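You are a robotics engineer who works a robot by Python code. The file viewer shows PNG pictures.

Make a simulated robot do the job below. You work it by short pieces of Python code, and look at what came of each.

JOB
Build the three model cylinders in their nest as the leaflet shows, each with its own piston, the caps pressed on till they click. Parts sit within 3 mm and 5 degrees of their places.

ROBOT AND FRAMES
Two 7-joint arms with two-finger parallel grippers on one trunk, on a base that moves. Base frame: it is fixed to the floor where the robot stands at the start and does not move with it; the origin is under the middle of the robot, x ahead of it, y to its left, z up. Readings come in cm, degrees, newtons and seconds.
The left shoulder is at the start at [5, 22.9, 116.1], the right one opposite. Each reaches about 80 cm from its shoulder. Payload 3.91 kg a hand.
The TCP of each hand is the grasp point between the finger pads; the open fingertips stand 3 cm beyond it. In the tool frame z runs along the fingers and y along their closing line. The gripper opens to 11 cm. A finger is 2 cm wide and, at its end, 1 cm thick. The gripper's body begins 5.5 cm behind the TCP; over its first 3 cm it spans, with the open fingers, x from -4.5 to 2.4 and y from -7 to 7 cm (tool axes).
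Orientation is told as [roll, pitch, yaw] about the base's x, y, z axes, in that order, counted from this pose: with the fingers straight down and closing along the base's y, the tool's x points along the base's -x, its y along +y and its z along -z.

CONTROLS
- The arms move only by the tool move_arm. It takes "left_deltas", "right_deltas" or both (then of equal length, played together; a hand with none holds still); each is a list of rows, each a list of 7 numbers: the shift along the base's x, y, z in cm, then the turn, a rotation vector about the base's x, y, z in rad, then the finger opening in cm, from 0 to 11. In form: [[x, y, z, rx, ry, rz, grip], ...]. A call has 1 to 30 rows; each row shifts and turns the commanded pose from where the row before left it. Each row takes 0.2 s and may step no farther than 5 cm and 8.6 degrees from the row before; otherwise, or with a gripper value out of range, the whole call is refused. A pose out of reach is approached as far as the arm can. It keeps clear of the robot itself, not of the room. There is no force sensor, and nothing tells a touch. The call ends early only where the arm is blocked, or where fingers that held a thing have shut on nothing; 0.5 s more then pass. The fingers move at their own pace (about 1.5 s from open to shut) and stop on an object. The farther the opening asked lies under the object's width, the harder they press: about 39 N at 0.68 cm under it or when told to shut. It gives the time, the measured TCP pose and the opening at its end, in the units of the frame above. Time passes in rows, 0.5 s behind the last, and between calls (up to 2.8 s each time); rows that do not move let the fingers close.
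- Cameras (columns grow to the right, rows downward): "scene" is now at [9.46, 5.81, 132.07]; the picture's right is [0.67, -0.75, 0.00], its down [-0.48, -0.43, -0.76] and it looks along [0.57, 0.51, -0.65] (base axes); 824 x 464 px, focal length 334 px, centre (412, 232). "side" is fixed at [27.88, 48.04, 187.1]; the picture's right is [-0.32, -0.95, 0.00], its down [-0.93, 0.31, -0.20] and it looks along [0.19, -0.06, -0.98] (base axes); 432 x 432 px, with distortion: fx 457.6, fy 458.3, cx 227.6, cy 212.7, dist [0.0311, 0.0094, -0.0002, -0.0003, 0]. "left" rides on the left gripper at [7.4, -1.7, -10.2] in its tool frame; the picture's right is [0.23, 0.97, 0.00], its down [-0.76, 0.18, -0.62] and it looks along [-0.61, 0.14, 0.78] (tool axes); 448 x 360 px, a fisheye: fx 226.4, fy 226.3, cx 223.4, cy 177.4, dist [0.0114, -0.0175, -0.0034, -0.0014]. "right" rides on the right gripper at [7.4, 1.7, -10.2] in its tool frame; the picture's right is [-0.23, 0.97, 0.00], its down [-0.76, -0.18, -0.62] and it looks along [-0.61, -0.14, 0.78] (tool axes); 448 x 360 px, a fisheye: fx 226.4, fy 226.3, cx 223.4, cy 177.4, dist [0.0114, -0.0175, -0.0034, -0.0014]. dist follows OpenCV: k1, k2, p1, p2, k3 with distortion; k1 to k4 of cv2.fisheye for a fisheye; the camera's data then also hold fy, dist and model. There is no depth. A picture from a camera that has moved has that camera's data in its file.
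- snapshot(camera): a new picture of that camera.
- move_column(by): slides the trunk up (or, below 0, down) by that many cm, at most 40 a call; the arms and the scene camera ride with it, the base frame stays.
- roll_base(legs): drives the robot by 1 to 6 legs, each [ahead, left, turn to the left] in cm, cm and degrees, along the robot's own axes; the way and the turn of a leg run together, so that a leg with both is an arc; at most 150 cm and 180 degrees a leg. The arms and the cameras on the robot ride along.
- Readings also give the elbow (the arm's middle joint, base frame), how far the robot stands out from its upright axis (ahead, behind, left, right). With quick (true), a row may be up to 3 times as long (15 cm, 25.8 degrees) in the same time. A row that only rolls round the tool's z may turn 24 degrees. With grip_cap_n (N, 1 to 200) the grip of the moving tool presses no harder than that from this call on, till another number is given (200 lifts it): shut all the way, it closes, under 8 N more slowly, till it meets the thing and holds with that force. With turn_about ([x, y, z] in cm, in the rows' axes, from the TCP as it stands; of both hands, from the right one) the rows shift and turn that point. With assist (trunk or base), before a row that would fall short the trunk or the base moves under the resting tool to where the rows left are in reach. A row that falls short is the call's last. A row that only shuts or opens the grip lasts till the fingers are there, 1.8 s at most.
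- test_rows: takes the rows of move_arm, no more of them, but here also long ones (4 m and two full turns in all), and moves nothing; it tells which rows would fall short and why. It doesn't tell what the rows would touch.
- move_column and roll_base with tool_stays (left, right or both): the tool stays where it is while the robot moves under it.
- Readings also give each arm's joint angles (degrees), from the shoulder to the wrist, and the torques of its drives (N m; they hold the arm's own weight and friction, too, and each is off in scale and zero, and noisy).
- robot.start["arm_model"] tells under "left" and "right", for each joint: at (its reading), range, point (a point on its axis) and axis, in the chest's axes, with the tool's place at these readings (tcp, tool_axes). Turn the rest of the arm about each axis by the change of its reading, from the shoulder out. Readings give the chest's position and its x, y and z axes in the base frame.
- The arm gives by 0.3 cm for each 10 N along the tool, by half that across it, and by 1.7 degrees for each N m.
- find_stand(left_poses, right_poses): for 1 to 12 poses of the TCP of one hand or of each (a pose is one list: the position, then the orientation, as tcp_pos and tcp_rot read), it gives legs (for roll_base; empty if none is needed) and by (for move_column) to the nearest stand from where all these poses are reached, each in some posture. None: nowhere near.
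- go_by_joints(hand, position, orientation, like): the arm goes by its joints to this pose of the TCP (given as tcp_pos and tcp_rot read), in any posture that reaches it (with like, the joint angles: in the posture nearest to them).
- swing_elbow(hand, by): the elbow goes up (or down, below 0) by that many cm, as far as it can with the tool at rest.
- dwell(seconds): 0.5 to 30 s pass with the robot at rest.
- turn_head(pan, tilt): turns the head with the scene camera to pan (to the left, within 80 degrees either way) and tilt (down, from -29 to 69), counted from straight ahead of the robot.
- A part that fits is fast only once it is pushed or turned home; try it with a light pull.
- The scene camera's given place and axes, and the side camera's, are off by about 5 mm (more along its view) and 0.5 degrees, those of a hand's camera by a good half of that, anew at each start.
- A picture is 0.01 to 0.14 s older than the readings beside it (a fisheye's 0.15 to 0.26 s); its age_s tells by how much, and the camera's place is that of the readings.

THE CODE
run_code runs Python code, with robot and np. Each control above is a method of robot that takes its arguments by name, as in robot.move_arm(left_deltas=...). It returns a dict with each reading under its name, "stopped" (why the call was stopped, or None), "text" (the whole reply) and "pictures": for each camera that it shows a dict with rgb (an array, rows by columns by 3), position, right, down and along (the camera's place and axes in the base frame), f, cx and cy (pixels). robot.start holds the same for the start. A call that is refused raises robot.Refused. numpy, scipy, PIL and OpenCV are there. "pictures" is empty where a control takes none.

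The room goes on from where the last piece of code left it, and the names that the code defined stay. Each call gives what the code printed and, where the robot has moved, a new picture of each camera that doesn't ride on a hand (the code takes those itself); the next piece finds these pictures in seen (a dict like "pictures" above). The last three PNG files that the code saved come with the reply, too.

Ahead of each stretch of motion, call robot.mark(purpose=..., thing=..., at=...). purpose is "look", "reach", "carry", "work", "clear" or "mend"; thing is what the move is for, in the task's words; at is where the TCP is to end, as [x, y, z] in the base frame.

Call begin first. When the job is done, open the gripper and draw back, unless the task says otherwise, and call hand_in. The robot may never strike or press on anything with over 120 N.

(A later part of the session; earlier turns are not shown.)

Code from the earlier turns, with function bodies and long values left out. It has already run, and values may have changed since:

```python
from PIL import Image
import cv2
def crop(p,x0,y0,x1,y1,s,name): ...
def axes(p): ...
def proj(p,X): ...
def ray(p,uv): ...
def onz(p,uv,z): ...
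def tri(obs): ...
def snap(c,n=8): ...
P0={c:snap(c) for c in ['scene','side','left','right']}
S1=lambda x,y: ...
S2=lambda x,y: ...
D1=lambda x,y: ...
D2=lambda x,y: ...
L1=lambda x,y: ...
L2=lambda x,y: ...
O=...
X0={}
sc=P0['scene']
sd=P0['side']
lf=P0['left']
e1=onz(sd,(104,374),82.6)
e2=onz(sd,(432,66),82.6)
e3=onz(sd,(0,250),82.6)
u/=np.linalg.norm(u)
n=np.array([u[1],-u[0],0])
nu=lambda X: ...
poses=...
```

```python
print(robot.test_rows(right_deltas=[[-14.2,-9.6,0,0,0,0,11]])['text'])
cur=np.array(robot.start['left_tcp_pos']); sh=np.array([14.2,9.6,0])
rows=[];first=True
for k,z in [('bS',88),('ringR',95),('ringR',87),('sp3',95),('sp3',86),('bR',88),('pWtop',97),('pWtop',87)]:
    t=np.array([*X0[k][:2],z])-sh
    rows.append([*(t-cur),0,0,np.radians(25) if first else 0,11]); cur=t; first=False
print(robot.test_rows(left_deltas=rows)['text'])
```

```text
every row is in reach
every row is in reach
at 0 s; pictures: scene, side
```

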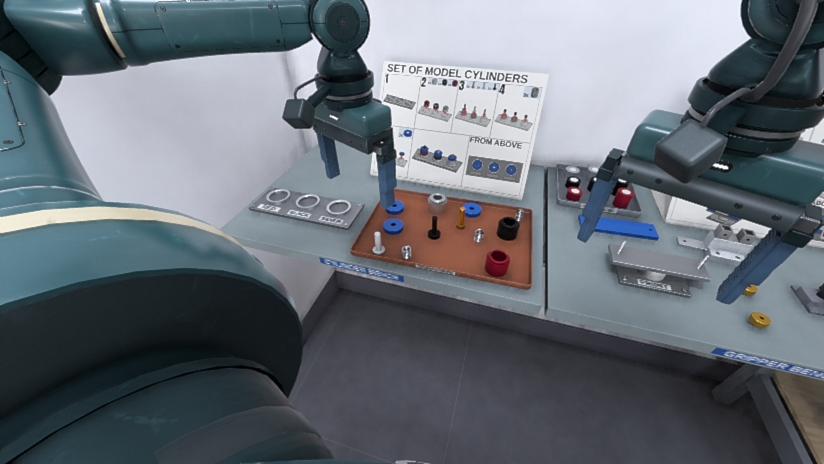

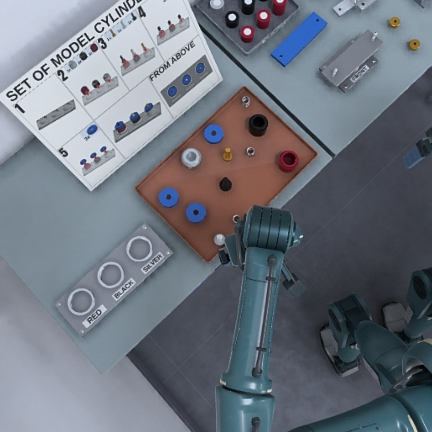

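```python
robot.mark(purpose='reach',thing='silver barrel',at=[50.1,49.2,107.0])
r=robot.roll_base(legs=[[14.2,9.6,0]],tool_stays='right')
print(r['text'])
last=r
P1={c:snap(c) for c in ['scene','side','left','right']}
for c in P1: print(c,P1[c]['position'],axes(P1[c]).round(4).tolist())
crop(P1['left'],0,0,448,360,2.5,'a.png')
crop(P1['scene'],200,60,700,400,2.8,'b.png')
```

```text
clock: 4.2
left_tcp_pos: [50.38, 48.99, 107.06]
left_tcp_rot: [0.0, 0.0, -0.2]
left_grip_width: 11.0
left_joint angles: [-9.6, 108.6, 17.1, 114.2, 109.5, -88.7, 28.3]
left_joint torques: [5.74, 10.38, 5.05, -1.58, 0.03, -0.06, 0.01]
left_elbow: [23.13, 61.48, 126.09]
right_tcp_pos: [41.68, 3.31, 111.26]
right_tcp_rot: [0.1, -0.1, -0.3]
right_grip_width: 10.99
right_joint angles: [103.5, 26.4, -71.7, 126.0, -65.5, 101.8, -75.8]
right_joint torques: [10.77, 0.35, 5.02, -2.68, -0.11, -0.07, 0.0]
right_elbow: [46.97, -25.59, 123.11]
trunk travel left (down, up): [-38.1, 12.2]
robot x, y, heading: [14.07, 9.62, -0.4]
stands out: [40.6, 29.5, 59.1, 41.3]
chest position: [14.34, 9.56, 116.1]
chest axes: [[1.0, -0.0046, 0.0], [0.0046, 1.0, 0.0003], [0.0, -0.0003, 1.0]]
head pan, tilt: [41.7, 40.5]
scene [ 23.79  15.38 132.07] [[0.6617, -0.7497, -0.0002], [-0.4865, -0.4292, -0.761], [0.5705, 0.5036, -0.6488]]
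side [ 27.88  48.04 187.1 ] [[-0.3178, -0.9481, 0.0], [-0.9291, 0.3115, -0.1994], [0.1891, -0.0634, -0.9799]]
left [ 43.12  47.41 117.34] [[-0.2247, 0.9744, 0.0], [0.7618, 0.1756, 0.6236], [0.6076, 0.1401, -0.7817]]
right [ 34.32   4.98 121.5 ] [[0.2333, 0.9724, 0.0008], [0.7601, -0.1829, 0.6235], [0.6064, -0.145, -0.7818]]
at 4 s; pictures: scene, side, a.png, b.png
```

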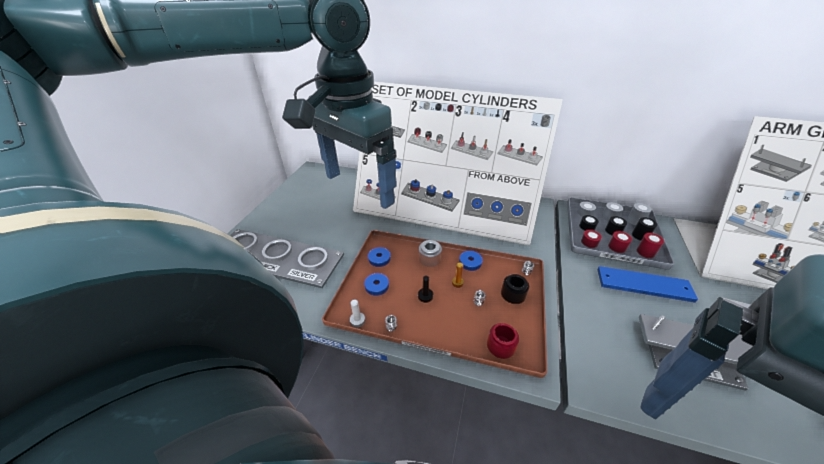

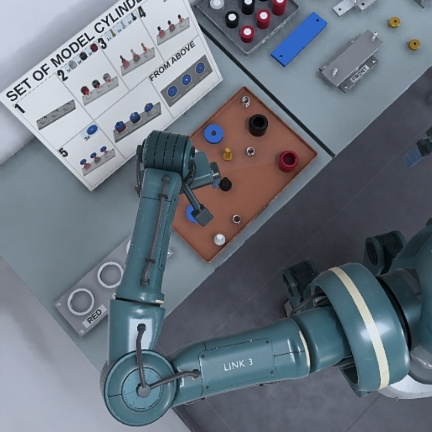

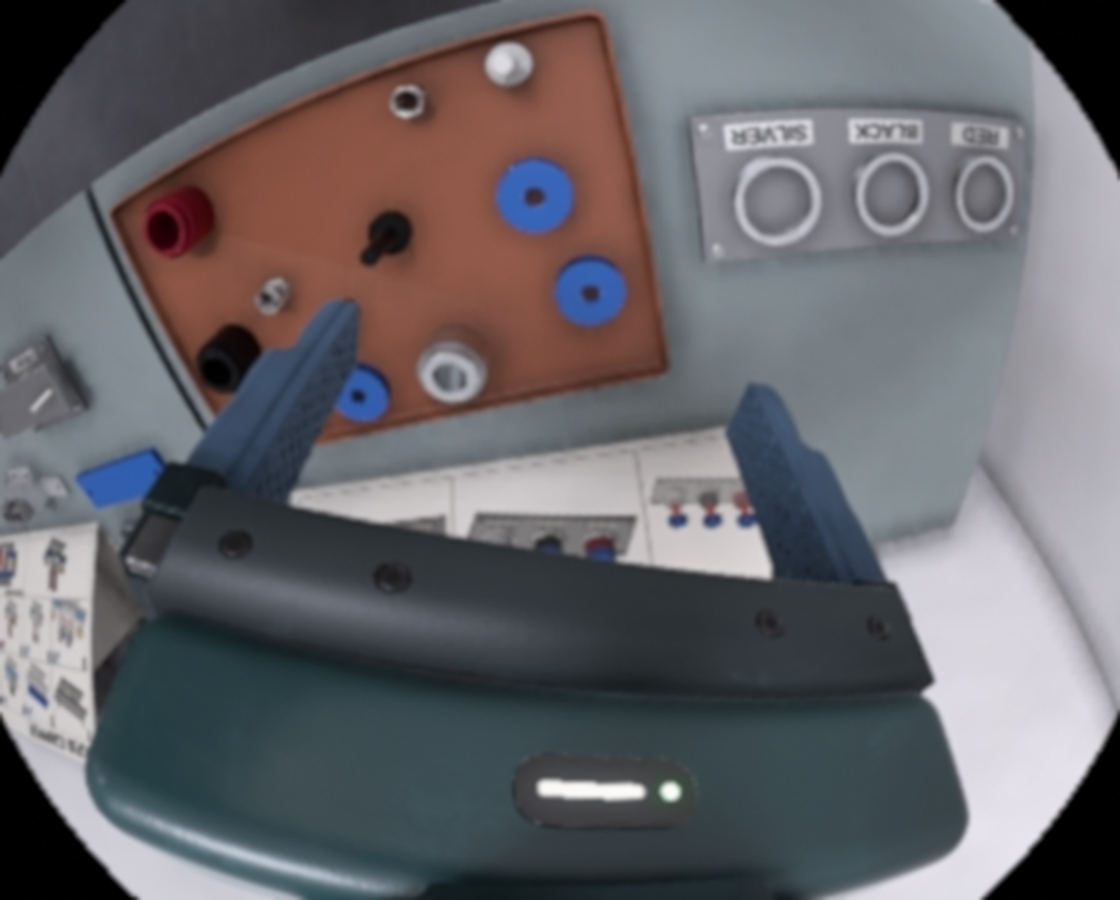

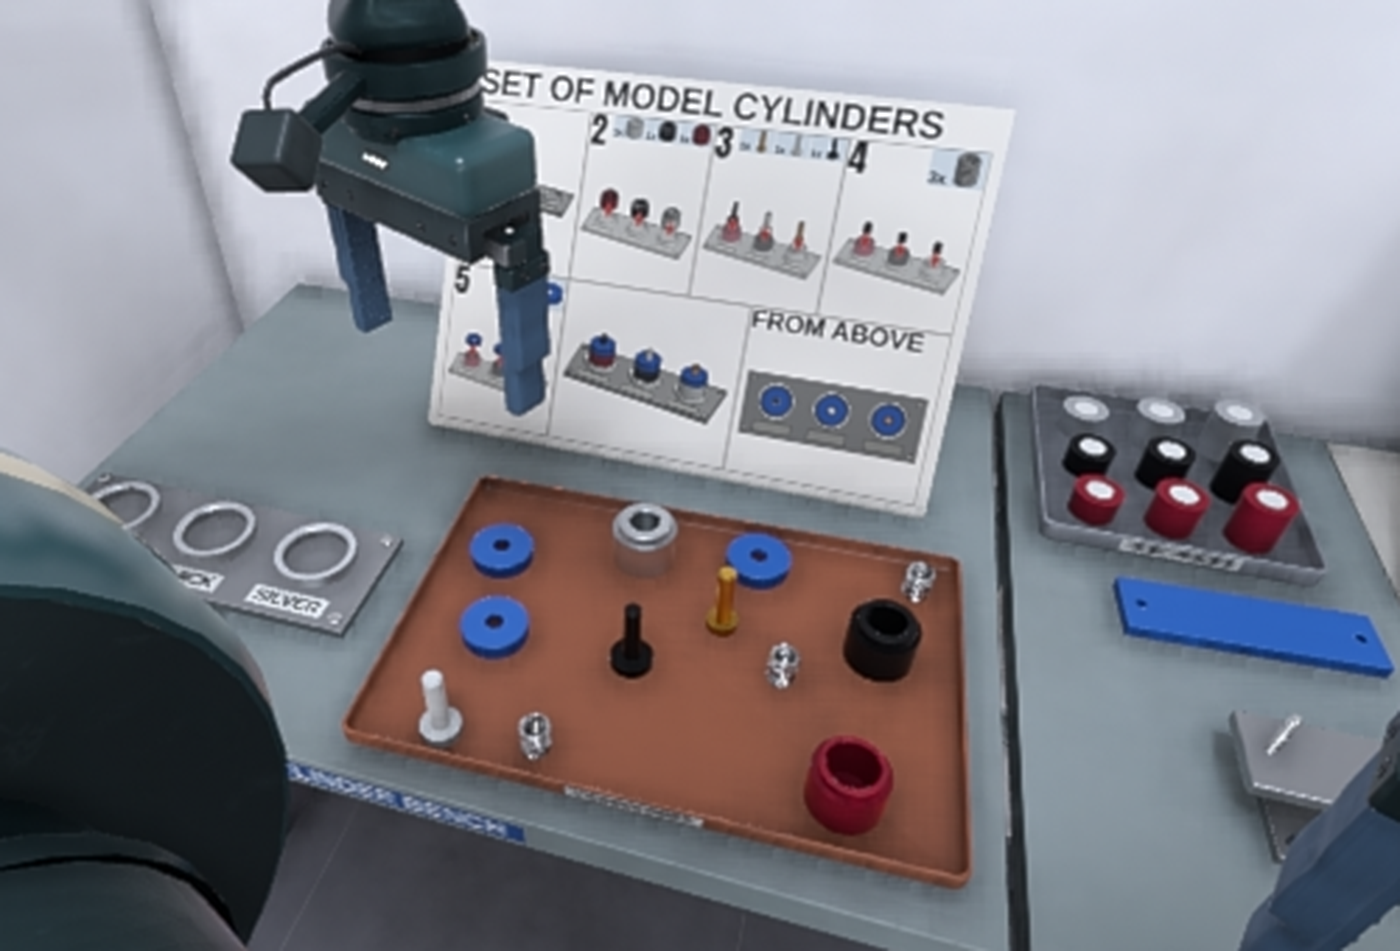

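```python
def tiles(items,name,half=20,s=10,cols=4):
    ims=[]
    for p,X in items:
        c=proj(p,X)[0]; x0=int(c[0])-half; y0=int(c[1])-half
        ims.append(Image.fromarray(p['rgb']).crop((x0,y0,x0+2*half,y0+2*half)).resize((2*half*s,2*half*s),Image.BICUBIC))
    W=2*half*s; rows=(len(ims)+cols-1)//cols
    out=Image.new('RGB',(W*cols,W*rows))
    for i,im in enumerate(ims): out.paste(im,((i%cols)*W,(i//cols)*W))
    out.save(name)
dz=lambda z:np.array([0,0,z])
tiles([(P1['scene'],X0[k]-dz(d)) for k,d in [('bR',2),('bB',2),('bS',2),('cap1',.5),('pWtop',2.5),('pBtop',2.5),('pGtop',2.5),('cap2',.5),('sp1',1),('sp2',1),('sp3',1),('ringS',0)]],'a.png',20,9)
tiles([(P1['right'],X0[k]-dz(d)) for k,d in [('bR',2),('bS',2),('sp1',1),('sp2',1)]]+[(P1['left'],X0[k]-dz(d)) for k,d in [('bR',2),('bS',2),('sp1',1),('sp2',1),('pWtop',2.5),('pBtop',2.5),('cap1',0),('ringS',0)]],'b.png',20,9)
crop(P1['scene'],345,80,570,250,6,'c.png')
```

```text
at 4 s; pictures: a.png, b.png, c.png
```

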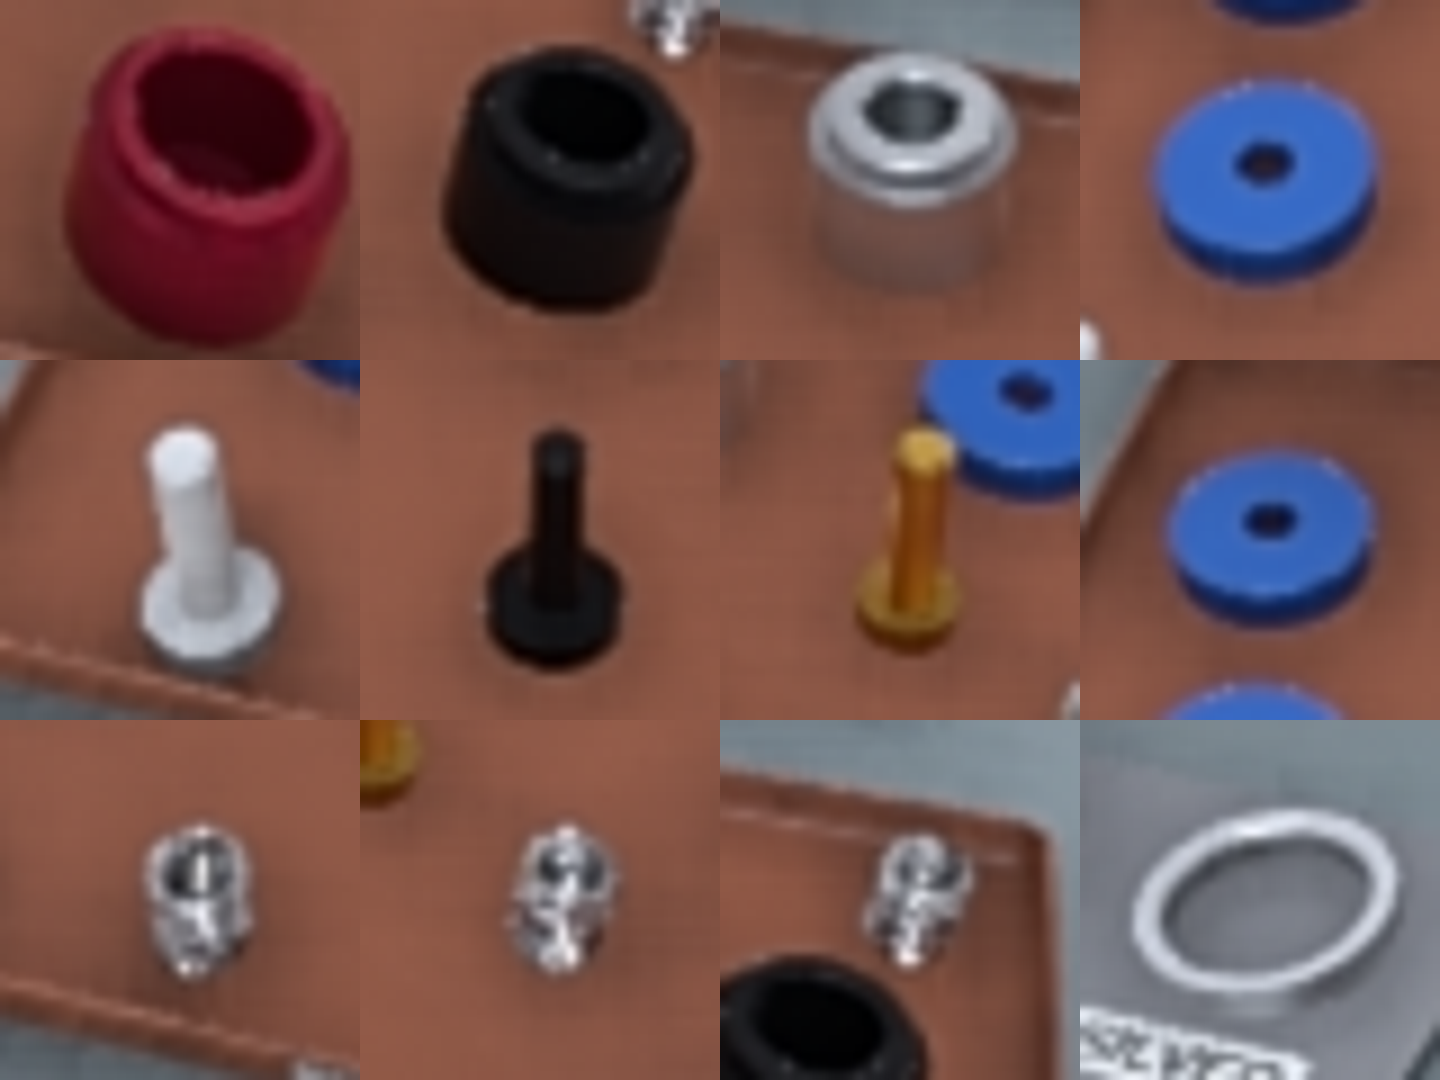

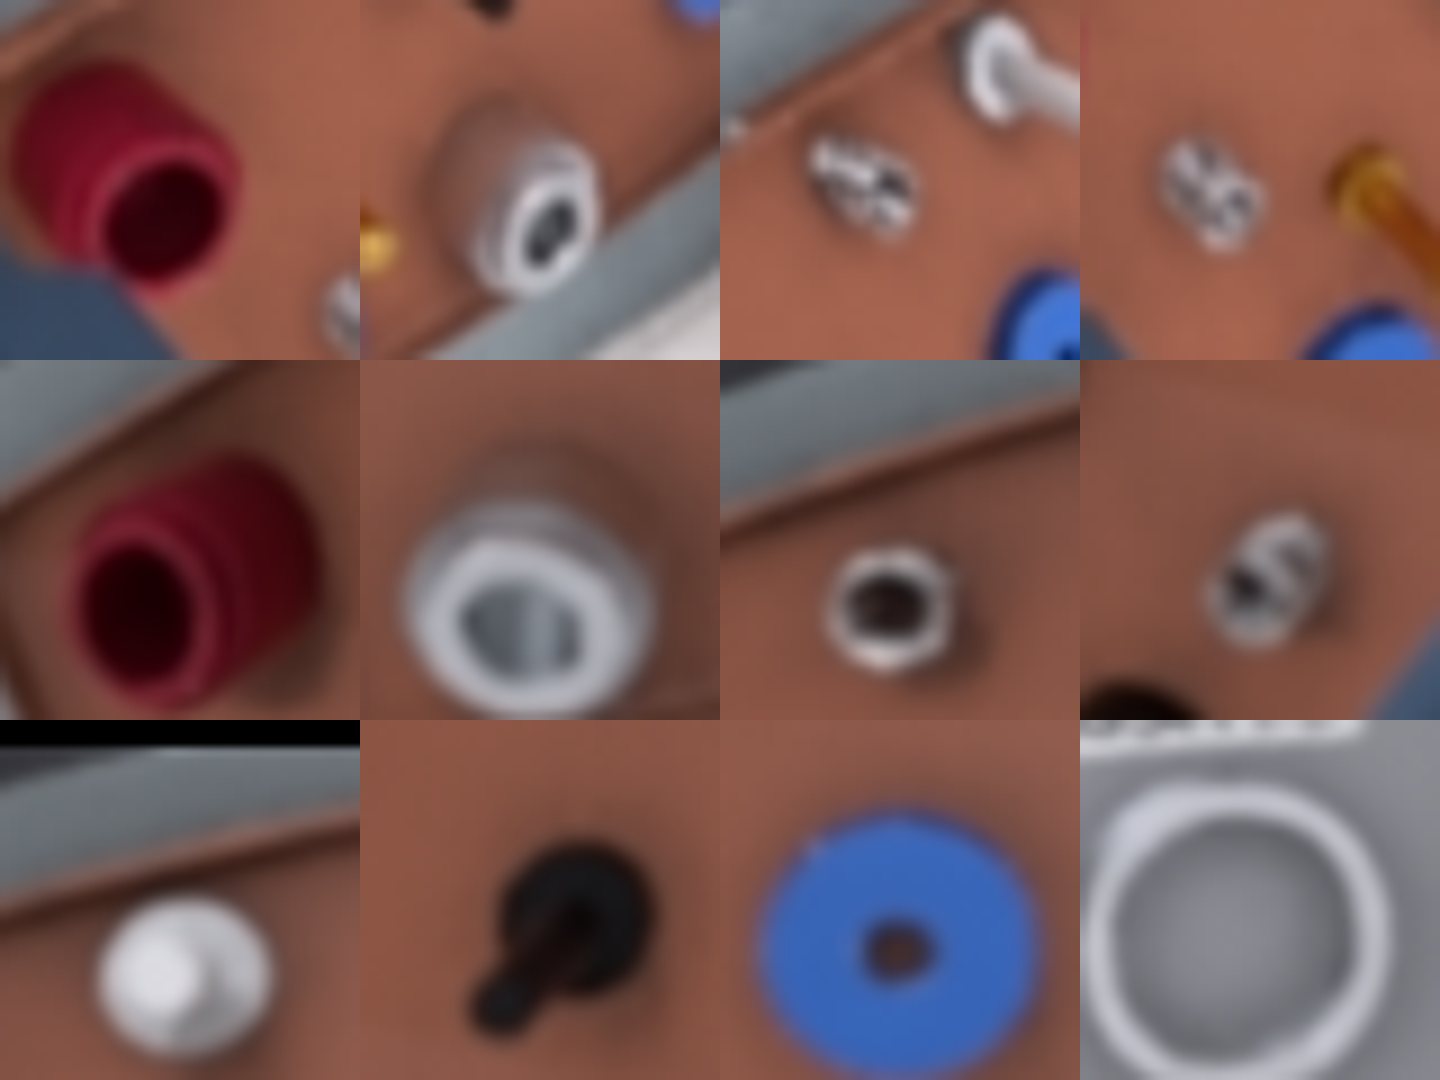

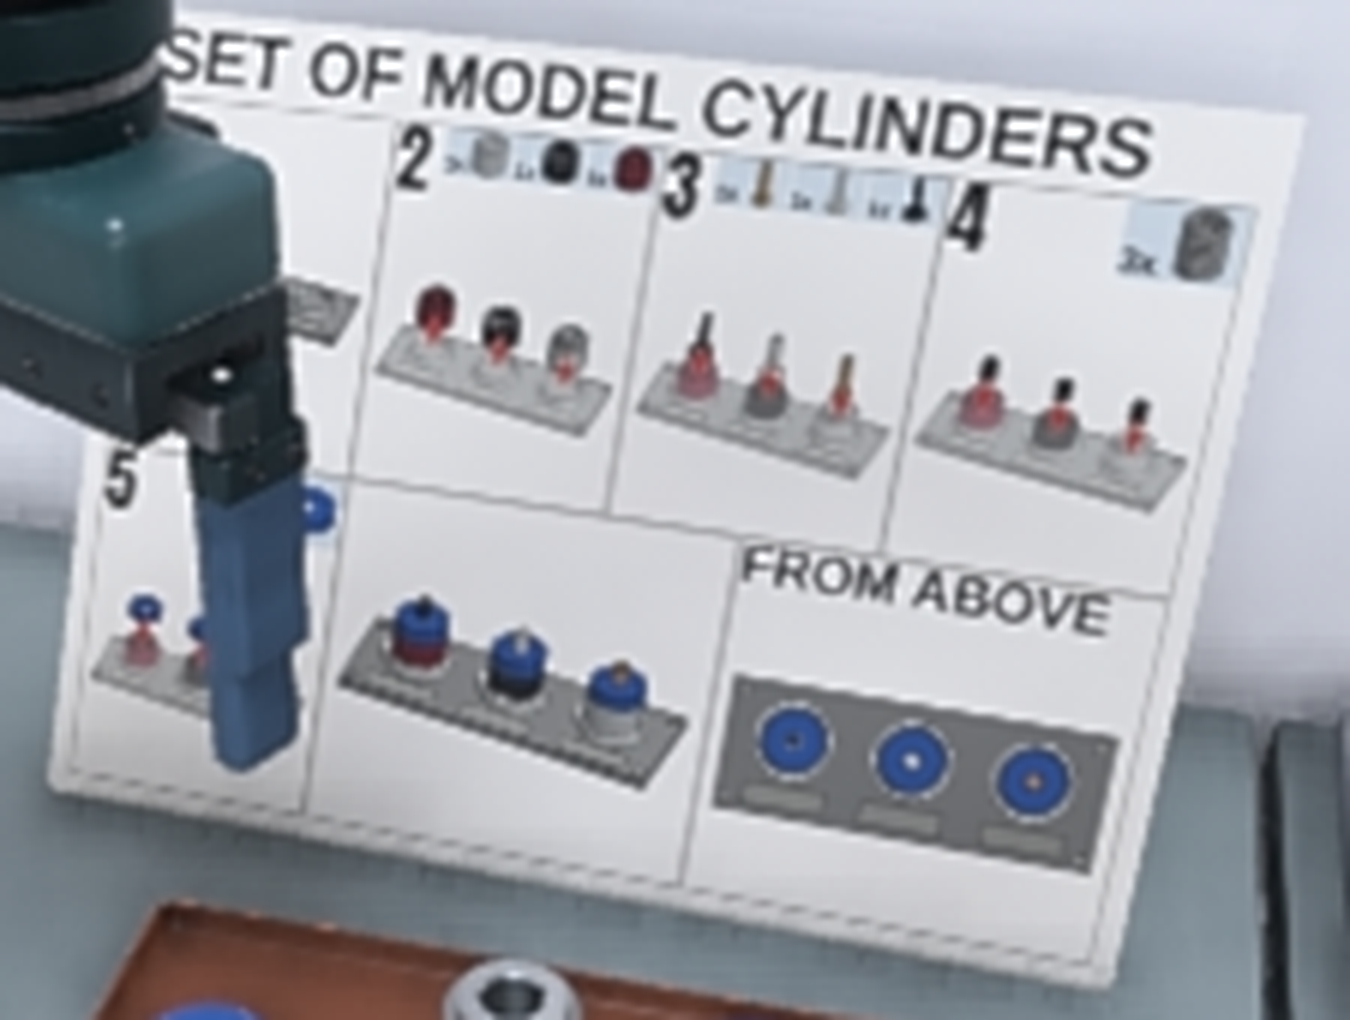

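```python
from scipy.spatial.transform import Rotation as Rot
from scipy.optimize import least_squares
from scipy import ndimage as ndi
cmd=dict(pos=np.array([50.44,49.03,107.05]),yaw=-0.25,grip=11.0)
LOG=[]; V={}
def addview(name,p=None,r=None):
    p=p or snap('left'); r=r or last
    p['tcp']=np.array(r['left_tcp_pos']); p['rot']=np.array(r['left_tcp_rot']); p['grip']=r['left_grip_width']
    p['cmd']=cmd['pos'].copy(); p['cyaw']=cmd['yaw']; V[name]=p; return p
addview('v0',P0['left'],robot.start); V['v0']['cmd']=np.array([35.95,39.56,107.0]); V['v0']['cyaw']=0
addview('v1',P1['left'],last)
def path(wps,blend=3.0):
    pts=[wps[0]]
    for i in range(1,len(wps)-1):
        a,b,c=wps[i-1],wps[i],wps[i+1]; la=np.linalg.norm(b-a); lc=np.linalg.norm(c-b)
        p0=b+(a-b)/la*min(blend,la*(0.5 if i>1 else 0.95)); p2=b+(c-b)/lc*min(blend,lc*(0.5 if i<len(wps)-2 else 0.95))
        for t in np.linspace(0,1,12): pts.append((1-t)**2*p0+2*t*(1-t)*b+t*t*p2)
    pts.append(wps[-1]); pts=np.array(pts)
    s=np.r_[0,np.cumsum(np.linalg.norm(np.diff(pts,axis=0),axis=1))]
    return pts,s
def send(rows,**kw):
    global last
    r=robot.move_arm(left_deltas=[[float(v) for v in x] for x in rows],**kw); last=r
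    a=np.array(rows); cmd['pos']=cmd['pos']+a[:,:3].sum(0); cmd['yaw']+=np.degrees(a[:,5].sum()); cmd['grip']=a[-1,6]
    LOG.append((cmd['pos'].copy(),cmd['yaw'],{k:v for k,v in r.items() if k not in('pictures','text')}))
    print('t',r['clock'],'cmd',cmd['pos'],'tcp-cmd',np.array(r['left_tcp_pos'])-cmd['pos'],'rot',r['left_tcp_rot'],'grip',r['left_grip_width'],'tq',r['left_joint torques'],'stopped',r['stopped'])
    return r
def go(*wps,yaw=None,grip=None,vmax=4.0,acc=1.3,blend=3.0,gspan=(0,0.7),yspan=(0,1),**kw):
    pts,s=path([cmd['pos']]+[np.array(w,float) for w in wps],blend); L=s[-1]
    dy=0 if yaw is None else yaw-cmd['yaw']; g0=cmd['grip']; g1=g0 if grip is None else grip
    N=1
    while True:
        i=np.arange(N)+.5; v=np.minimum(vmax,acc*np.minimum(i,N-i)); f=np.r_[0,np.cumsum(v)]/v.sum()
        fy=np.clip((f-yspan[0])/(yspan[1]-yspan[0]),0,1)
        if v.sum()>=L and abs(dy)*np.diff(fy).max()<8: break
        N+=1
    Q=np.stack([np.interp(f*L,s,pts[:,k]) for k in range(3)],1)
    fg=np.clip((f-gspan[0])/(gspan[1]-gspan[0]),0,1)
    G=[g1 if x>0 else g0 for x in fg]
    rows=[[*(Q[j+1]-Q[j]),0,0,np.radians(dy*(fy[j+1]-fy[j])),G[j+1]] for j in range(N)]
    assert N<=30,N
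    return send(rows,**kw)
def grip(w,**kw): return send([[0,0,0,0,0,0,w]],**kw)
def mark(p,t,at): robot.mark(purpose=p,thing=t,at=[round(float(x),2) for x in at])
T=[62.4,44.9,92.8]
mark('reach','silver barrel',T)
go([61.5,45.2,97],T,yaw=25,grip=7,blend=5)
print(last['text'])
p=addview('hS'); print(p['position'],axes(p).round(4).tolist())
crop(p,0,0,448,360,2.8,'a.png')
```

```text
t 6.2 cmd [62.4 44.9 92.8] tcp-cmd [ 0.02 -0.03 -0.16] rot [0.2, 0.1, 24.9] grip 6.99 tq [11.35, 4.51, 3.83, -2.02, -0.07, -0.04, -0.03] stopped None
clock: 6.2
left_tcp_pos: [62.42, 44.87, 92.64]
left_tcp_rot: [0.2, 0.1, 24.9]
left_grip_width: 6.99
left_joint angles: [-54.8, 134.0, 27.6, 92.6, 116.7, -56.9, 50.3]
left_joint torques: [11.35, 4.51, 3.83, -2.02, -0.07, -0.04, -0.03]
left_elbow: [38.73, 53.97, 127.32]
right_tcp_pos: [41.69, 3.34, 111.26]
right_tcp_rot: [0.1, -0.1, -0.3]
right_grip_width: 10.99
right_joint angles: [103.5, 26.3, -71.7, 126.0, -65.5, 101.8, -75.8]
right_joint torques: [10.78, 0.3, 4.98, -2.71, -0.09, -0.07, 0.04]
right_elbow: [46.97, -25.59, 123.11]
left joints allow a turn about the tool's z of: [220.0, -130.0]
trunk travel left (down, up): [-38.1, 12.2]
robot x, y, heading: [14.08, 9.63, -0.4]
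stands out: [52.8, 29.5, 51.8, 41.3]
chest position: [14.35, 9.58, 116.1]
chest axes: [[1.0, -0.0046, 0.0], [0.0046, 1.0, 0.0], [0.0, 0.0, 1.0]]
head pan, tilt: [41.7, 40.5]
[ 56.62  40.18 102.97] [[-0.6163, 0.7875, 0.0031], [0.6183, 0.4815, 0.6212], [0.4877, 0.3847, -0.7837]]
at 6 s; pictures: scene, side, a.png
```

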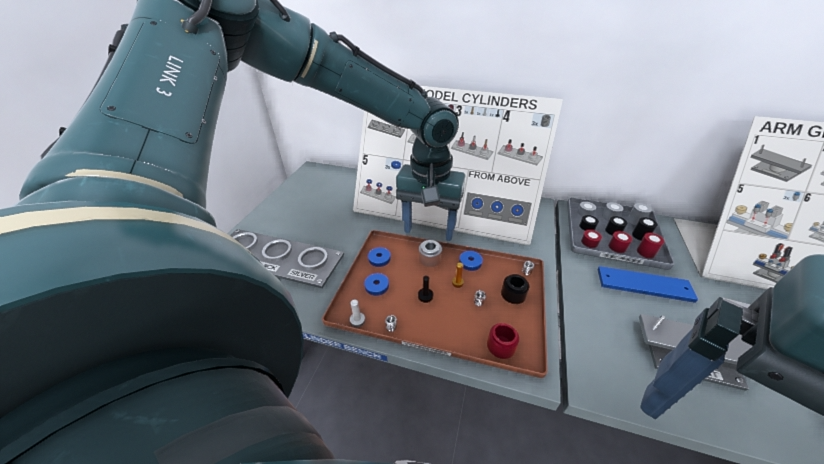

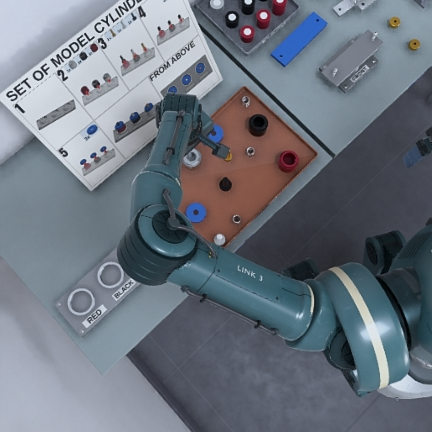

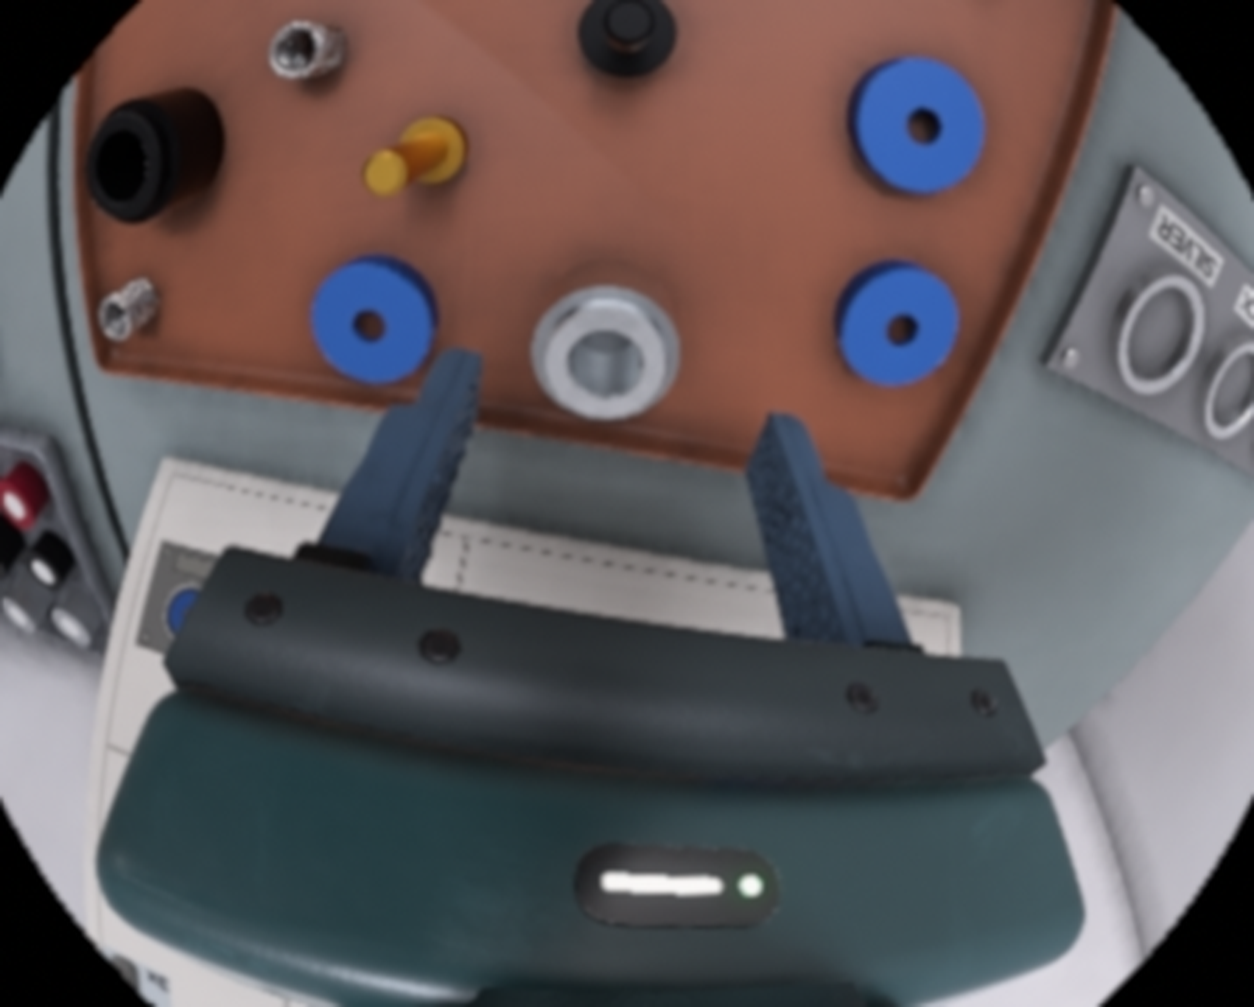

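```python
import time
from PIL import ImageDraw
R0=np.diag([-1.,1,-1])
def Rtool(rpy): return Rot.from_euler('xyz',rpy,degrees=True).as_matrix()@R0
for k,p in V.items():
    R=Rtool(p['rot']); print(k,(p['position']-p['tcp'])@R,(axes(p)@R).round(4).tolist())
PAR={}; SIG={}; PRI={}
def setp(k,v,s): PAR[k]=float(v); PRI[k]=float(v); SIG[k]=s
for i in range(3): setp(f'he_t{i}',0,.3); setp(f'he_r{i}',0,.4)
setp('dcx',.25,.4); setp('dcy',.25,.4)
def regview(k,st=.05,sr=.08):
    for i in range(3): setp(f'{k}_t{i}',0,st); setp(f'{k}_r{i}',0,sr)
for k in V: regview(k)
def cam(k,Q=None):
    Q=Q or PAR; p=V[k]; A=axes(p); U,_,W=np.linalg.svd(A); A=U@W
    pos=p['position']+np.array([Q[f'he_t{i}'] for i in range(3)])@A+np.array([Q[f'{k}_t{i}'] for i in range(3)])
    A=Rot.from_rotvec(np.radians([Q[f'he_r{i}']+Q[f'{k}_r{i}'] for i in range(3)])).as_matrix()@A
    return dict(position=pos,right=A[0],down=A[1],along=A[2],f=p['f'],fy=p['fy'],cx=p['cx']+Q['dcx'],cy=p['cy']+Q['dcy'],dist=p['dist'],model='fisheye',rgb=p['rgb'],f32=p['f32'])
for k,k2 in [('cap1',)*2,('cap2',)*2,('cap3',)*2,('ringR',)*2,('ringB',)*2,('ringS',)*2,('pW','pWtop'),('pB','pBtop'),('pG','pGtop'),('bS',)*2,('bB',)*2,('bR',)*2,('sp1',)*2,('sp2',)*2,('sp3',)*2]:
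    setp(k+'x',X0[k2][0],1); setp(k+'y',X0[k2][1],1)
for k,v in dict(capz=84.3,capR=2.25,capr=.62,ringz=83.9,ringR=2.75,ringr=2.3,ptz=88.4,pWr=.55,pBr=.5,pGr=.5,phz=84.0,pWR=1.2,pBR=1.4,pGR=1.0,btz=86.9,bsz=86.3,bR=2.2,bN=1.85,bSr=1.1,bBr=1.3,bRr=1.5,spz=85.5,spR=.9,spr=.6,trayz=83.3).items(): setp(k,v,.5)
# hand-picked points for the first alignment
PTS=[]
for k,(o,z) in dict(ringR=('ringR','ringz'),ringB=('ringB','ringz'),ringS=('ringS','ringz'),cap1=('cap1','capz'),cap2=('cap2','capz'),pWtop=('pW','ptz'),pBtop=('pB','ptz'),pGtop=('pG','ptz'),pWbase=('pW','phz'),pBbase=('pB','phz'),sp1=('sp1','spz'),sp2=('sp2','spz')).items():
    PTS.append(('v0',o,z,O[k][2][1]))
for o,z,x,y in [('ringR','ringz',985,194),('ringB','ringz',893,194),('ringS','ringz',778,201),('cap1','capz',535,196),('cap2','capz',591,293),('cap3','capz',358,397),('pW','ptz',501,64),('pB','ptz',369,257),('sp1','spz',407,101),('bS','btz',451,377),('bR','btz',163,234)]: PTS.append(('v1',o,z,np.array([x,y])/2.5))
for o,z,x,y in [('ringS','ringz',1162,335),('cap1','capz',924,126),('cap2','capz',902,329),('cap3','capz',369,325),('pG','ptz',385,173),('pB','ptz',629,17),('sp2','spz',296,51),('sp3','spz',117,316),('bS','btz',605,364),('bB','btz',123,168)]: PTS.append(('hS',o,z,np.array([x,y])/2.8))
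def solve(resf,free,loss='soft_l1',fs=1.5):
    x0=np.array([PAR[k] for k in free]); pr=np.array([PRI[k] for k in free]); sg=np.array([SIG[k] for k in free])
    def f(x):
        Q=dict(PAR); Q.update(zip(free,x)); r=resf(Q)
        r=np.sign(r)*fs*np.sqrt(np.log1p((r/fs)**2)) if loss=='cauchy' else r
        return np.r_[r,(x-pr)/sg]
    s=least_squares(f,x0,x_scale=sg,max_nfev=25); PAR.update(zip(free,s.x))
    sd=np.sqrt(np.diag(np.linalg.inv(s.jac.T@s.jac)))
    return dict(zip(free,sd))
def rp(Q):
    C={k:cam(k,Q) for k in V}
    return np.concatenate([(proj(C[v],[Q[o+'x'],Q[o+'y'],Q[z]])[0]-uv)/.4 for v,o,z,uv in PTS])
t=time.time(); SD=solve(rp,list(PAR)); print(time.time()-t, np.sqrt(np.mean(rp(PAR)**2))*.4)
print({k:(round(PAR[k],2),round(SD[k],2)) for k in PAR}.__repr__().replace('np.float64',''))
```

```text
v0 [  7.29  -1.78 -10.31] [[0.2257, 0.9742, -0.001], [-0.7641, 0.1764, -0.6206], [-0.6044, 0.1407, 0.7842]]
v1 [  7.25  -1.61 -10.28] [[0.2281, 0.9736, 0.0], [-0.7612, 0.1783, -0.6236], [-0.6071, 0.1422, 0.7817]]
hS [  7.25  -1.78 -10.32] [[0.2275, 0.9738, 0.0007], [-0.7625, 0.1786, -0.6219], [-0.6057, 0.1409, 0.7831]]
0.3282763957977295 0.1701691180478434
{'he_t0': ((0.28), (0.19)), 'he_r0': ((0.09), (0.19)), 'he_t1': ((0.03), (0.18)), 'he_r1': ((-0.09), (0.21)), 'he_t2': ((-0.92), (0.19)), 'he_r2': ((-0.1), (0.26)), 'dcx': ((0.17), (0.39)), 'dcy': ((0.25), (0.39)), 'v0_t0': ((0.02), (0.05)), 'v0_r0': ((0.07), (0.07)), 'v0_t1': ((0.02), (0.05)), 'v0_r1': ((-0.02), (0.07)), 'v0_t2': ((0.02), (0.05)), 'v0_r2': ((0.06), (0.07)), 'v1_t0': ((-0.03), (0.04)), 'v1_r0': ((-0.07), (0.07)), 'v1_t1': ((-0.02), (0.04)), 'v1_r1': ((0.03), (0.07)), 'v1_t2': ((-0.03), (0.04)), 'v1_r2': ((-0.05), (0.07)), 'hS_t0': ((-0.01), (0.05)), 'hS_r0': ((0.01), (0.08)), 'hS_t1':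 ((0.0), (0.05)), 'hS_r1': ((-0.02), (0.08)), 'hS_t2': ((0.03), (0.05)), 'hS_r2': ((-0.02), (0.07)), 'cap1x': ((50.81), (0.17)), 'cap1y': ((48.04), (0.17)), 'cap2x': ((56.31), (0.16)), 'cap2y': ((52.89), (0.16)), 'cap3x': ((67.79), (0.19)), 'cap3y': ((37.99), (0.19)), 'ringRx': ((39.94), (0.19)), 'ringRy': ((78.28), (0.22)), 'ringBx': ((43.44), (0.18)), 'ringBy': ((70.54), (0.19)), 'ringSx': ((46.95), (0.16)), 'ringSy': ((62.74), (0.17)), 'pWx': ((43.13), (0.17)), 'pWy': ((44.85), (0.18)), 'pBx': ((54.85), (0.18)), 'pBy': ((39.36), (0.18)), 'pGx': ((61.34), (0.18)), 'pGy': ((36.72), (0.19)), 'bSx': ((63.13), (0.19)), 'bSy': ((44.96), (0.18)), 'bBx': ((66.05), (0.22)), 'bBy': ((27.56), (0.26)), 'bRx': ((55.52), (0.23)), 'bRy': ((23.69), (0.27)), 'sp1x': ((46.14), (0.19)), 'sp1y': ((39.7), (0.18)), 'sp2x': ((60.45), (0.2)), 'sp2y': ((31.36), (0.2)), 'sp3x': ((72.76), (0.25)), 'sp3y': ((28.16), (0.24)), 'capz': ((83.98), (0.19)), 'capR': ((2.25), (0.5)), 'capr': ((0.62), (0.5)), 'ringz': ((83.96), (0.22)), 'ringR': ((2.75), (0.5)), 'ringr': ((2.3), (0.5)), 'ptz': ((88.03), (0.18)), 'pWr': ((0.55), (0.5)), 'pBr': ((0.5), (0.5)), 'pGr': ((0.5), (0.5)), 'phz': ((83.67), (0.2)), 'pWR': ((1.2), (0.5)), 'pBR': ((1.4), (0.5)), 'pGR': ((1.0), (0.5)), 'btz': ((86.4), (0.24)), 'bsz': ((86.3), (0.5)), 'bR': ((2.2), (0.5)), 'bN': ((1.85), (0.5)), 'bSr': ((1.1), (0.5)), 'bBr': ((1.3), (0.5)), 'bRr': ((1.5), (0.5)), 'spz': ((84.91), (0.21)), 'spR': ((0.9), (0.5)), 'spr': ((0.6), (0.5)), 'trayz': ((83.3), (0.5))}
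at 6 s; pictures: none, as the robot has not moved
```

```python
SIG['he_t2']=.8
CH={'L':np.array([.3,.59,.11]),'B':np.array([0,0,1.]),'R':np.array([1.,0,0]),'G':np.array([0,1.,0]),'BR':np.array([-1.,0,1]),'Y':np.array([0,1.,-1]),'RG':np.array([1.,-2,0])}
def val(Q,k): return Q[k] if isinstance(k,str) else k
def fingermask(k,grow=.15):
    p=V[k]; c=cam(k); R=Rtool(p['rot']); m=np.zeros((360,448),np.uint8); g=p['grip']/2
    for s in(-1,1):
        for (z0,z1,t) in[(-0.5,3+grow,1.1),(-5.5,0.3,1.9)]:
            B=np.array([[x,s*y,z] for x in(-1-grow,1+grow) for y in(g-grow,g+t+grow) for z in np.linspace(z0,z1,4)])
            cv2.fillConvexPoly(m,cv2.convexHull(proj(c,B@R.T+p['tcp']).astype(np.int32)),1)
    cv2.fillPoly(m,[np.array([[0,230],[55,200],[80,190],[200,212],[360,230],[385,275],[448,275],[448,360],[0,360]])],1)
    yy,xx=np.mgrid[:360,:448]; m[np.hypot(xx-223.4,yy-177.4)>236]=1; m[:3]=1; m[:,:3]=1; m[:,-3:]=1
    return m
def extract(k,o,z,r,ch,pol,arc='all',w=2.5,thr=5,N=60,mask=None):
    # pol=+1: channel rises outward
    c=cam(k); C=np.array([PAR[o+'x'],PAR[o+'y'],val(PAR,z)]); rr=val(PAR,r)
    a=np.linspace(0,2*np.pi,N,endpoint=False); D=np.stack([np.cos(a),np.sin(a),0*a],1)
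    tc=(c['position']-C)[:2]; facing=D[:,:2]@tc-rr; dist=np.linalg.norm(tc)
    if arc=='near': D=D[facing>0.15*dist]
    elif arc=='far': D=D[facing<-0.15*dist]
    elif callable(arc): D=D[arc(D)]
    if len(D)==0: return np.zeros((0,2))
    uv=proj(c,C+rr*D); tg=proj(c,C+rr*D+.01*np.cross([0,0,1],D))-uv; tg/=np.linalg.norm(tg,axis=1)[:,None]
    nr=np.stack([tg[:,1],-tg[:,0]],1); nr*=np.sign(((proj(c,C+(rr+.01)*D)-uv)*nr).sum(1))[:,None]
    key='sp'+ch
    if key not in V[k]: V[k][key]=ndi.spline_filter(V[k]['f32']@CH[ch])
    ts=np.arange(-w,w+.01,.1); S=uv[:,None]+ts[None,:,None]*nr[:,None]
    smp=lambda S:ndi.map_coordinates(V[k][key],[S[...,1]-.5,S[...,0]-.5],prefilter=False,mode='nearest')
    g=pol*(smp(S+.5*nr[:,None])-smp(S-.5*nr[:,None])); j=g.argmax(1); i=np.arange(len(j)); E=S[i,j]
    if 'mask' not in V[k]: V[k]['mask']=fingermask(k)
    m=V[k]['mask'] if mask is None else mask
    ok=(j>0)&(j<len(ts)-1)&(g[i,j]>thr)&(m[np.clip(E[:,1].astype(int),0,359),np.clip(E[:,0].astype(int),0,447)]==0)
    return E[ok]
def rays(c,E):
    x=(E[:,0]-c['cx'])/c['f']; y=(E[:,1]-c['cy'])/c['fy']; td=np.hypot(x,y); th=td.copy(); k=c['dist']
    for i in range(6): th=td/(1+k[0]*th**2+k[1]*th**4+k[2]*th**6+k[3]*th**8)
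    return np.stack([np.sin(th)*x/td,np.sin(th)*y/td,np.cos(th)],1)@axes(c)
FE={}  # (view,obj,z,r)-> dict
def addf(k,o,z,r,ch,pol,arc='all',wt=1,**kw):
    E=extract(k,o,z,r,ch,pol,arc,**kw); FE[(k,o,z,r)]=dict(E=E,a=(ch,pol,arc),kw=kw,wt=wt)
def refresh(keys=None,w=None):
    for key in (keys or list(FE)):
        f=FE[key]
        if w: f['kw']['w']=w
        f['E']=extract(*key,*f['a'],**f['kw'])
def fres(key,Q,c):
    k,o,z,r=key; E=FE[key]['E']
    d=rays(c,E); t=(val(Q,z)-c['position'][2])/d[:,2]; X=c['position'][:2]+d[:,:2]*t[:,None]
    e=X-[Q[o+'x'],Q[o+'y']]; ne=np.linalg.norm(e,axis=1)
    fo=np.sqrt(1-((d[:,:2]*e).sum(1)/ne)**2)
    return (ne-val(Q,r))*226/t*fo
def mkres(keys):
    keys=[k for k in keys if len(FE[k]['E'])>3]; vs={k[0] for k in keys}
    def f(Q):
        C={k:cam(k,Q) for k in vs}
        return np.concatenate([fres(k,Q,C[k[0]])/.5*FE[k]['wt'] for k in keys])
    return f
def show(k,name,box=(0,0,448,360),s=3,extra=(),pts=(),dots=True):
    c=cam(k); x0,y0,x1,y1=box
    im=Image.fromarray(V[k]['rgb']).crop(box).resize(((x1-x0)*s,(y1-y0)*s),Image.BICUBIC); d=ImageDraw.Draw(im)
    a=np.linspace(0,2*np.pi,73); D=np.stack([np.cos(a),np.sin(a),0*a],1); T=lambda uv:[tuple(q) for q in (uv-[x0,y0])*s]
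    if dots:
      for key,f in FE.items():
        if key[0]!=k: continue
        _,o,z,r=key; d.line(T(proj(c,np.array([PAR[o+'x'],PAR[o+'y'],val(PAR,z)])+val(PAR,r)*D)),fill=(0,255,0))
        for x,y in T(f['E']): d.ellipse((x-1,y-1,x+1,y+1),fill=(255,0,255))
    for X,r in extra: d.line(T(proj(c,np.array(X)+r*D)),fill=(255,255,0))
    for L in pts: d.line(T(proj(c,L)),fill=(255,0,0))
    im.save(name)
def fingerlines(k):
    p=V[k]; R=Rtool(p['rot']); g=p['grip']/2
    return [np.array([[1,s*g,-3],[1,s*g,3],[1,s*(g+1),3],[1,s*g,3],[-1,s*g,3],[-1,s*g,-3]])@R.T+p['tcp'] for s in(-1,1)]
def addobj(k,o,**kw):
    if o.startswith('cap'):
        addf(k,o,'capz','capR','B',-1,**kw); addf(k,o,'capz','capr','B',1,N=24,**kw); addf(k,o,'trayz','capR','R',1,'near',wt=.5,**kw)
    elif o.startswith('ring'):
        addf(k,o,'ringz','ringR','L',-1,**kw); addf(k,o,'ringz','ringr','L',1,**kw)
    elif o=='pW': addf(k,o,'ptz','pWr','L',-1,'far',N=24,**kw); addf(k,o,'phz','pWR','L',-1,'far',N=36,**kw)
    elif o=='pB': addf(k,o,'ptz','pBr','R',1,'far',N=24,thr=12,**kw); addf(k,o,'phz','pBR','R',1,'far',N=36,thr=12,**kw); addf(k,o,'trayz','pBR','R',1,'near',N=36,**kw)
    elif o=='pG': addf(k,o,'ptz','pGr','G',-1,N=24,**kw); addf(k,o,'phz','pGR','Y',-1,'far',N=36,**kw); addf(k,o,'trayz','pGR','B',1,'near',N=36,**kw)
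    elif o=='bS': addf(k,o,'btz','bSr','L',1,N=40,**kw); addf(k,o,'btz','bN','L',-1,**kw); addf(k,o,'bsz','bR','B',-1,'near',**kw)
    elif o=='bB': addf(k,o,'btz','bBr','L',1,N=40,thr=2,**kw); addf(k,o,'trayz','bR','R',1,'near',**kw)
    elif o=='bR': addf(k,o,'btz','bRr','R',1,N=40,**kw); addf(k,o,'trayz','bR','G',1,'near',**kw)
    elif o.startswith('sp'): addf(k,o,'spz','spR','B',-1,'far',N=30,wt=.6,**kw); addf(k,o,'spz','spr','L',1,N=24,wt=.6,**kw)
for k,os in dict(v0='cap1 cap2 ringR ringB ringS pW pB pG sp1',v1='cap1 cap2 cap3 ringR ringB ringS pW pB sp1 bS bR bB sp2',hS='cap1 cap2 cap3 ringS pB pG sp2 sp3 bS bB').items():
    for o in os.split(): addobj(k,o)
def rep(keys): print(', '.join(f'{k} {PAR[k]:.2f}({SD.get(k,0):.2f})' for k in keys))
for it in range(3):
    SD=solve(mkres(FE),list(PAR),'cauchy',.8); refresh(w=1.5)
SD=solve(mkres(FE),list(PAR),'cauchy',.8)
print('med res px',np.median(np.abs(mkres(FE)(PAR)))*.5); rep(PAR)
show('hS','a.png',(20,0,440,220),4,pts=fingerlines('hS')); show('v1','b.png',(40,0,420,220),4,pts=fingerlines('v1')); show('hS','c.png',(130,80,310,210),8,pts=fingerlines('hS'))
```

```text
med res px 0.14674350206749198
he_t0 0.28(0.17), he_r0 -0.16(0.13), he_t1 0.04(0.15), he_r1 -0.08(0.16), he_t2 -1.25(0.21), he_r2 -0.22(0.17), dcx 0.28(0.37), dcy 0.28(0.37), v0_t0 0.01(0.05), v0_r0 0.07(0.07), v0_t1 0.00(0.05), v0_r1 -0.02(0.06), v0_t2 0.05(0.04), v0_r2 0.04(0.06), v1_t0 -0.01(0.04), v1_r0 -0.04(0.07), v1_t1 -0.01(0.04), v1_r1 0.07(0.06), v1_t2 -0.05(0.04), v1_r2 -0.02(0.05), hS_t0 -0.01(0.05), hS_r0 -0.04(0.07), hS_t1 0.01(0.05), hS_r1 -0.04(0.07), hS_t2 0.01(0.04), hS_r2 -0.03(0.06), cap1x 50.55(0.16), cap1y 47.96(0.15), cap2x 56.09(0.15), cap2y 52.82(0.15), cap3x 67.55(0.18), cap3y 37.85(0.18), ringRx 39.69(0.15), ringRy 78.29(0.16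), ringBx 43.19(0.14), ringBy 70.49(0.15), ringSx 46.70(0.14), ringSy 62.71(0.14), pWx 42.82(0.17), pWy 44.78(0.16), pBx 54.70(0.17), pBy 39.29(0.17), pGx 61.14(0.18), pGy 36.56(0.18), bSx 62.90(0.16), bSy 44.85(0.16), bBx 65.78(0.20), bBy 27.24(0.21), bRx 54.97(0.21), bRy 23.62(0.21), sp1x 45.82(0.18), sp1y 39.59(0.17), sp2x 60.16(0.19), sp2y 31.17(0.20), sp3x 72.67(0.23), sp3y 27.92(0.23), capz 84.11(0.17), capR 2.33(0.01), capr 0.57(0.01), ringz 84.22(0.17), ringR 2.95(0.01), ringr 2.31(0.01), ptz 88.05(0.17), pWr 0.75(0.03), pBr 0.53(0.03), pGr 0.56(0.01), phz 83.75(0.17), pWR 1.32(0.02), pBR 1.42(0.01), pGR 1.10(0.01), btz 86.63(0.17), bsz 87.16(0.17), bR 2.25(0.03), bN 1.92(0.01), bSr 1.15(0.01), bBr 1.25(0.01), bRr 1.38(0.02), spz 85.10(0.19), spR 1.00(0.02), spr 0.63(0.01), trayz 83.13(0.17)
at 6 s; pictures: a.png, b.png, c.png
```

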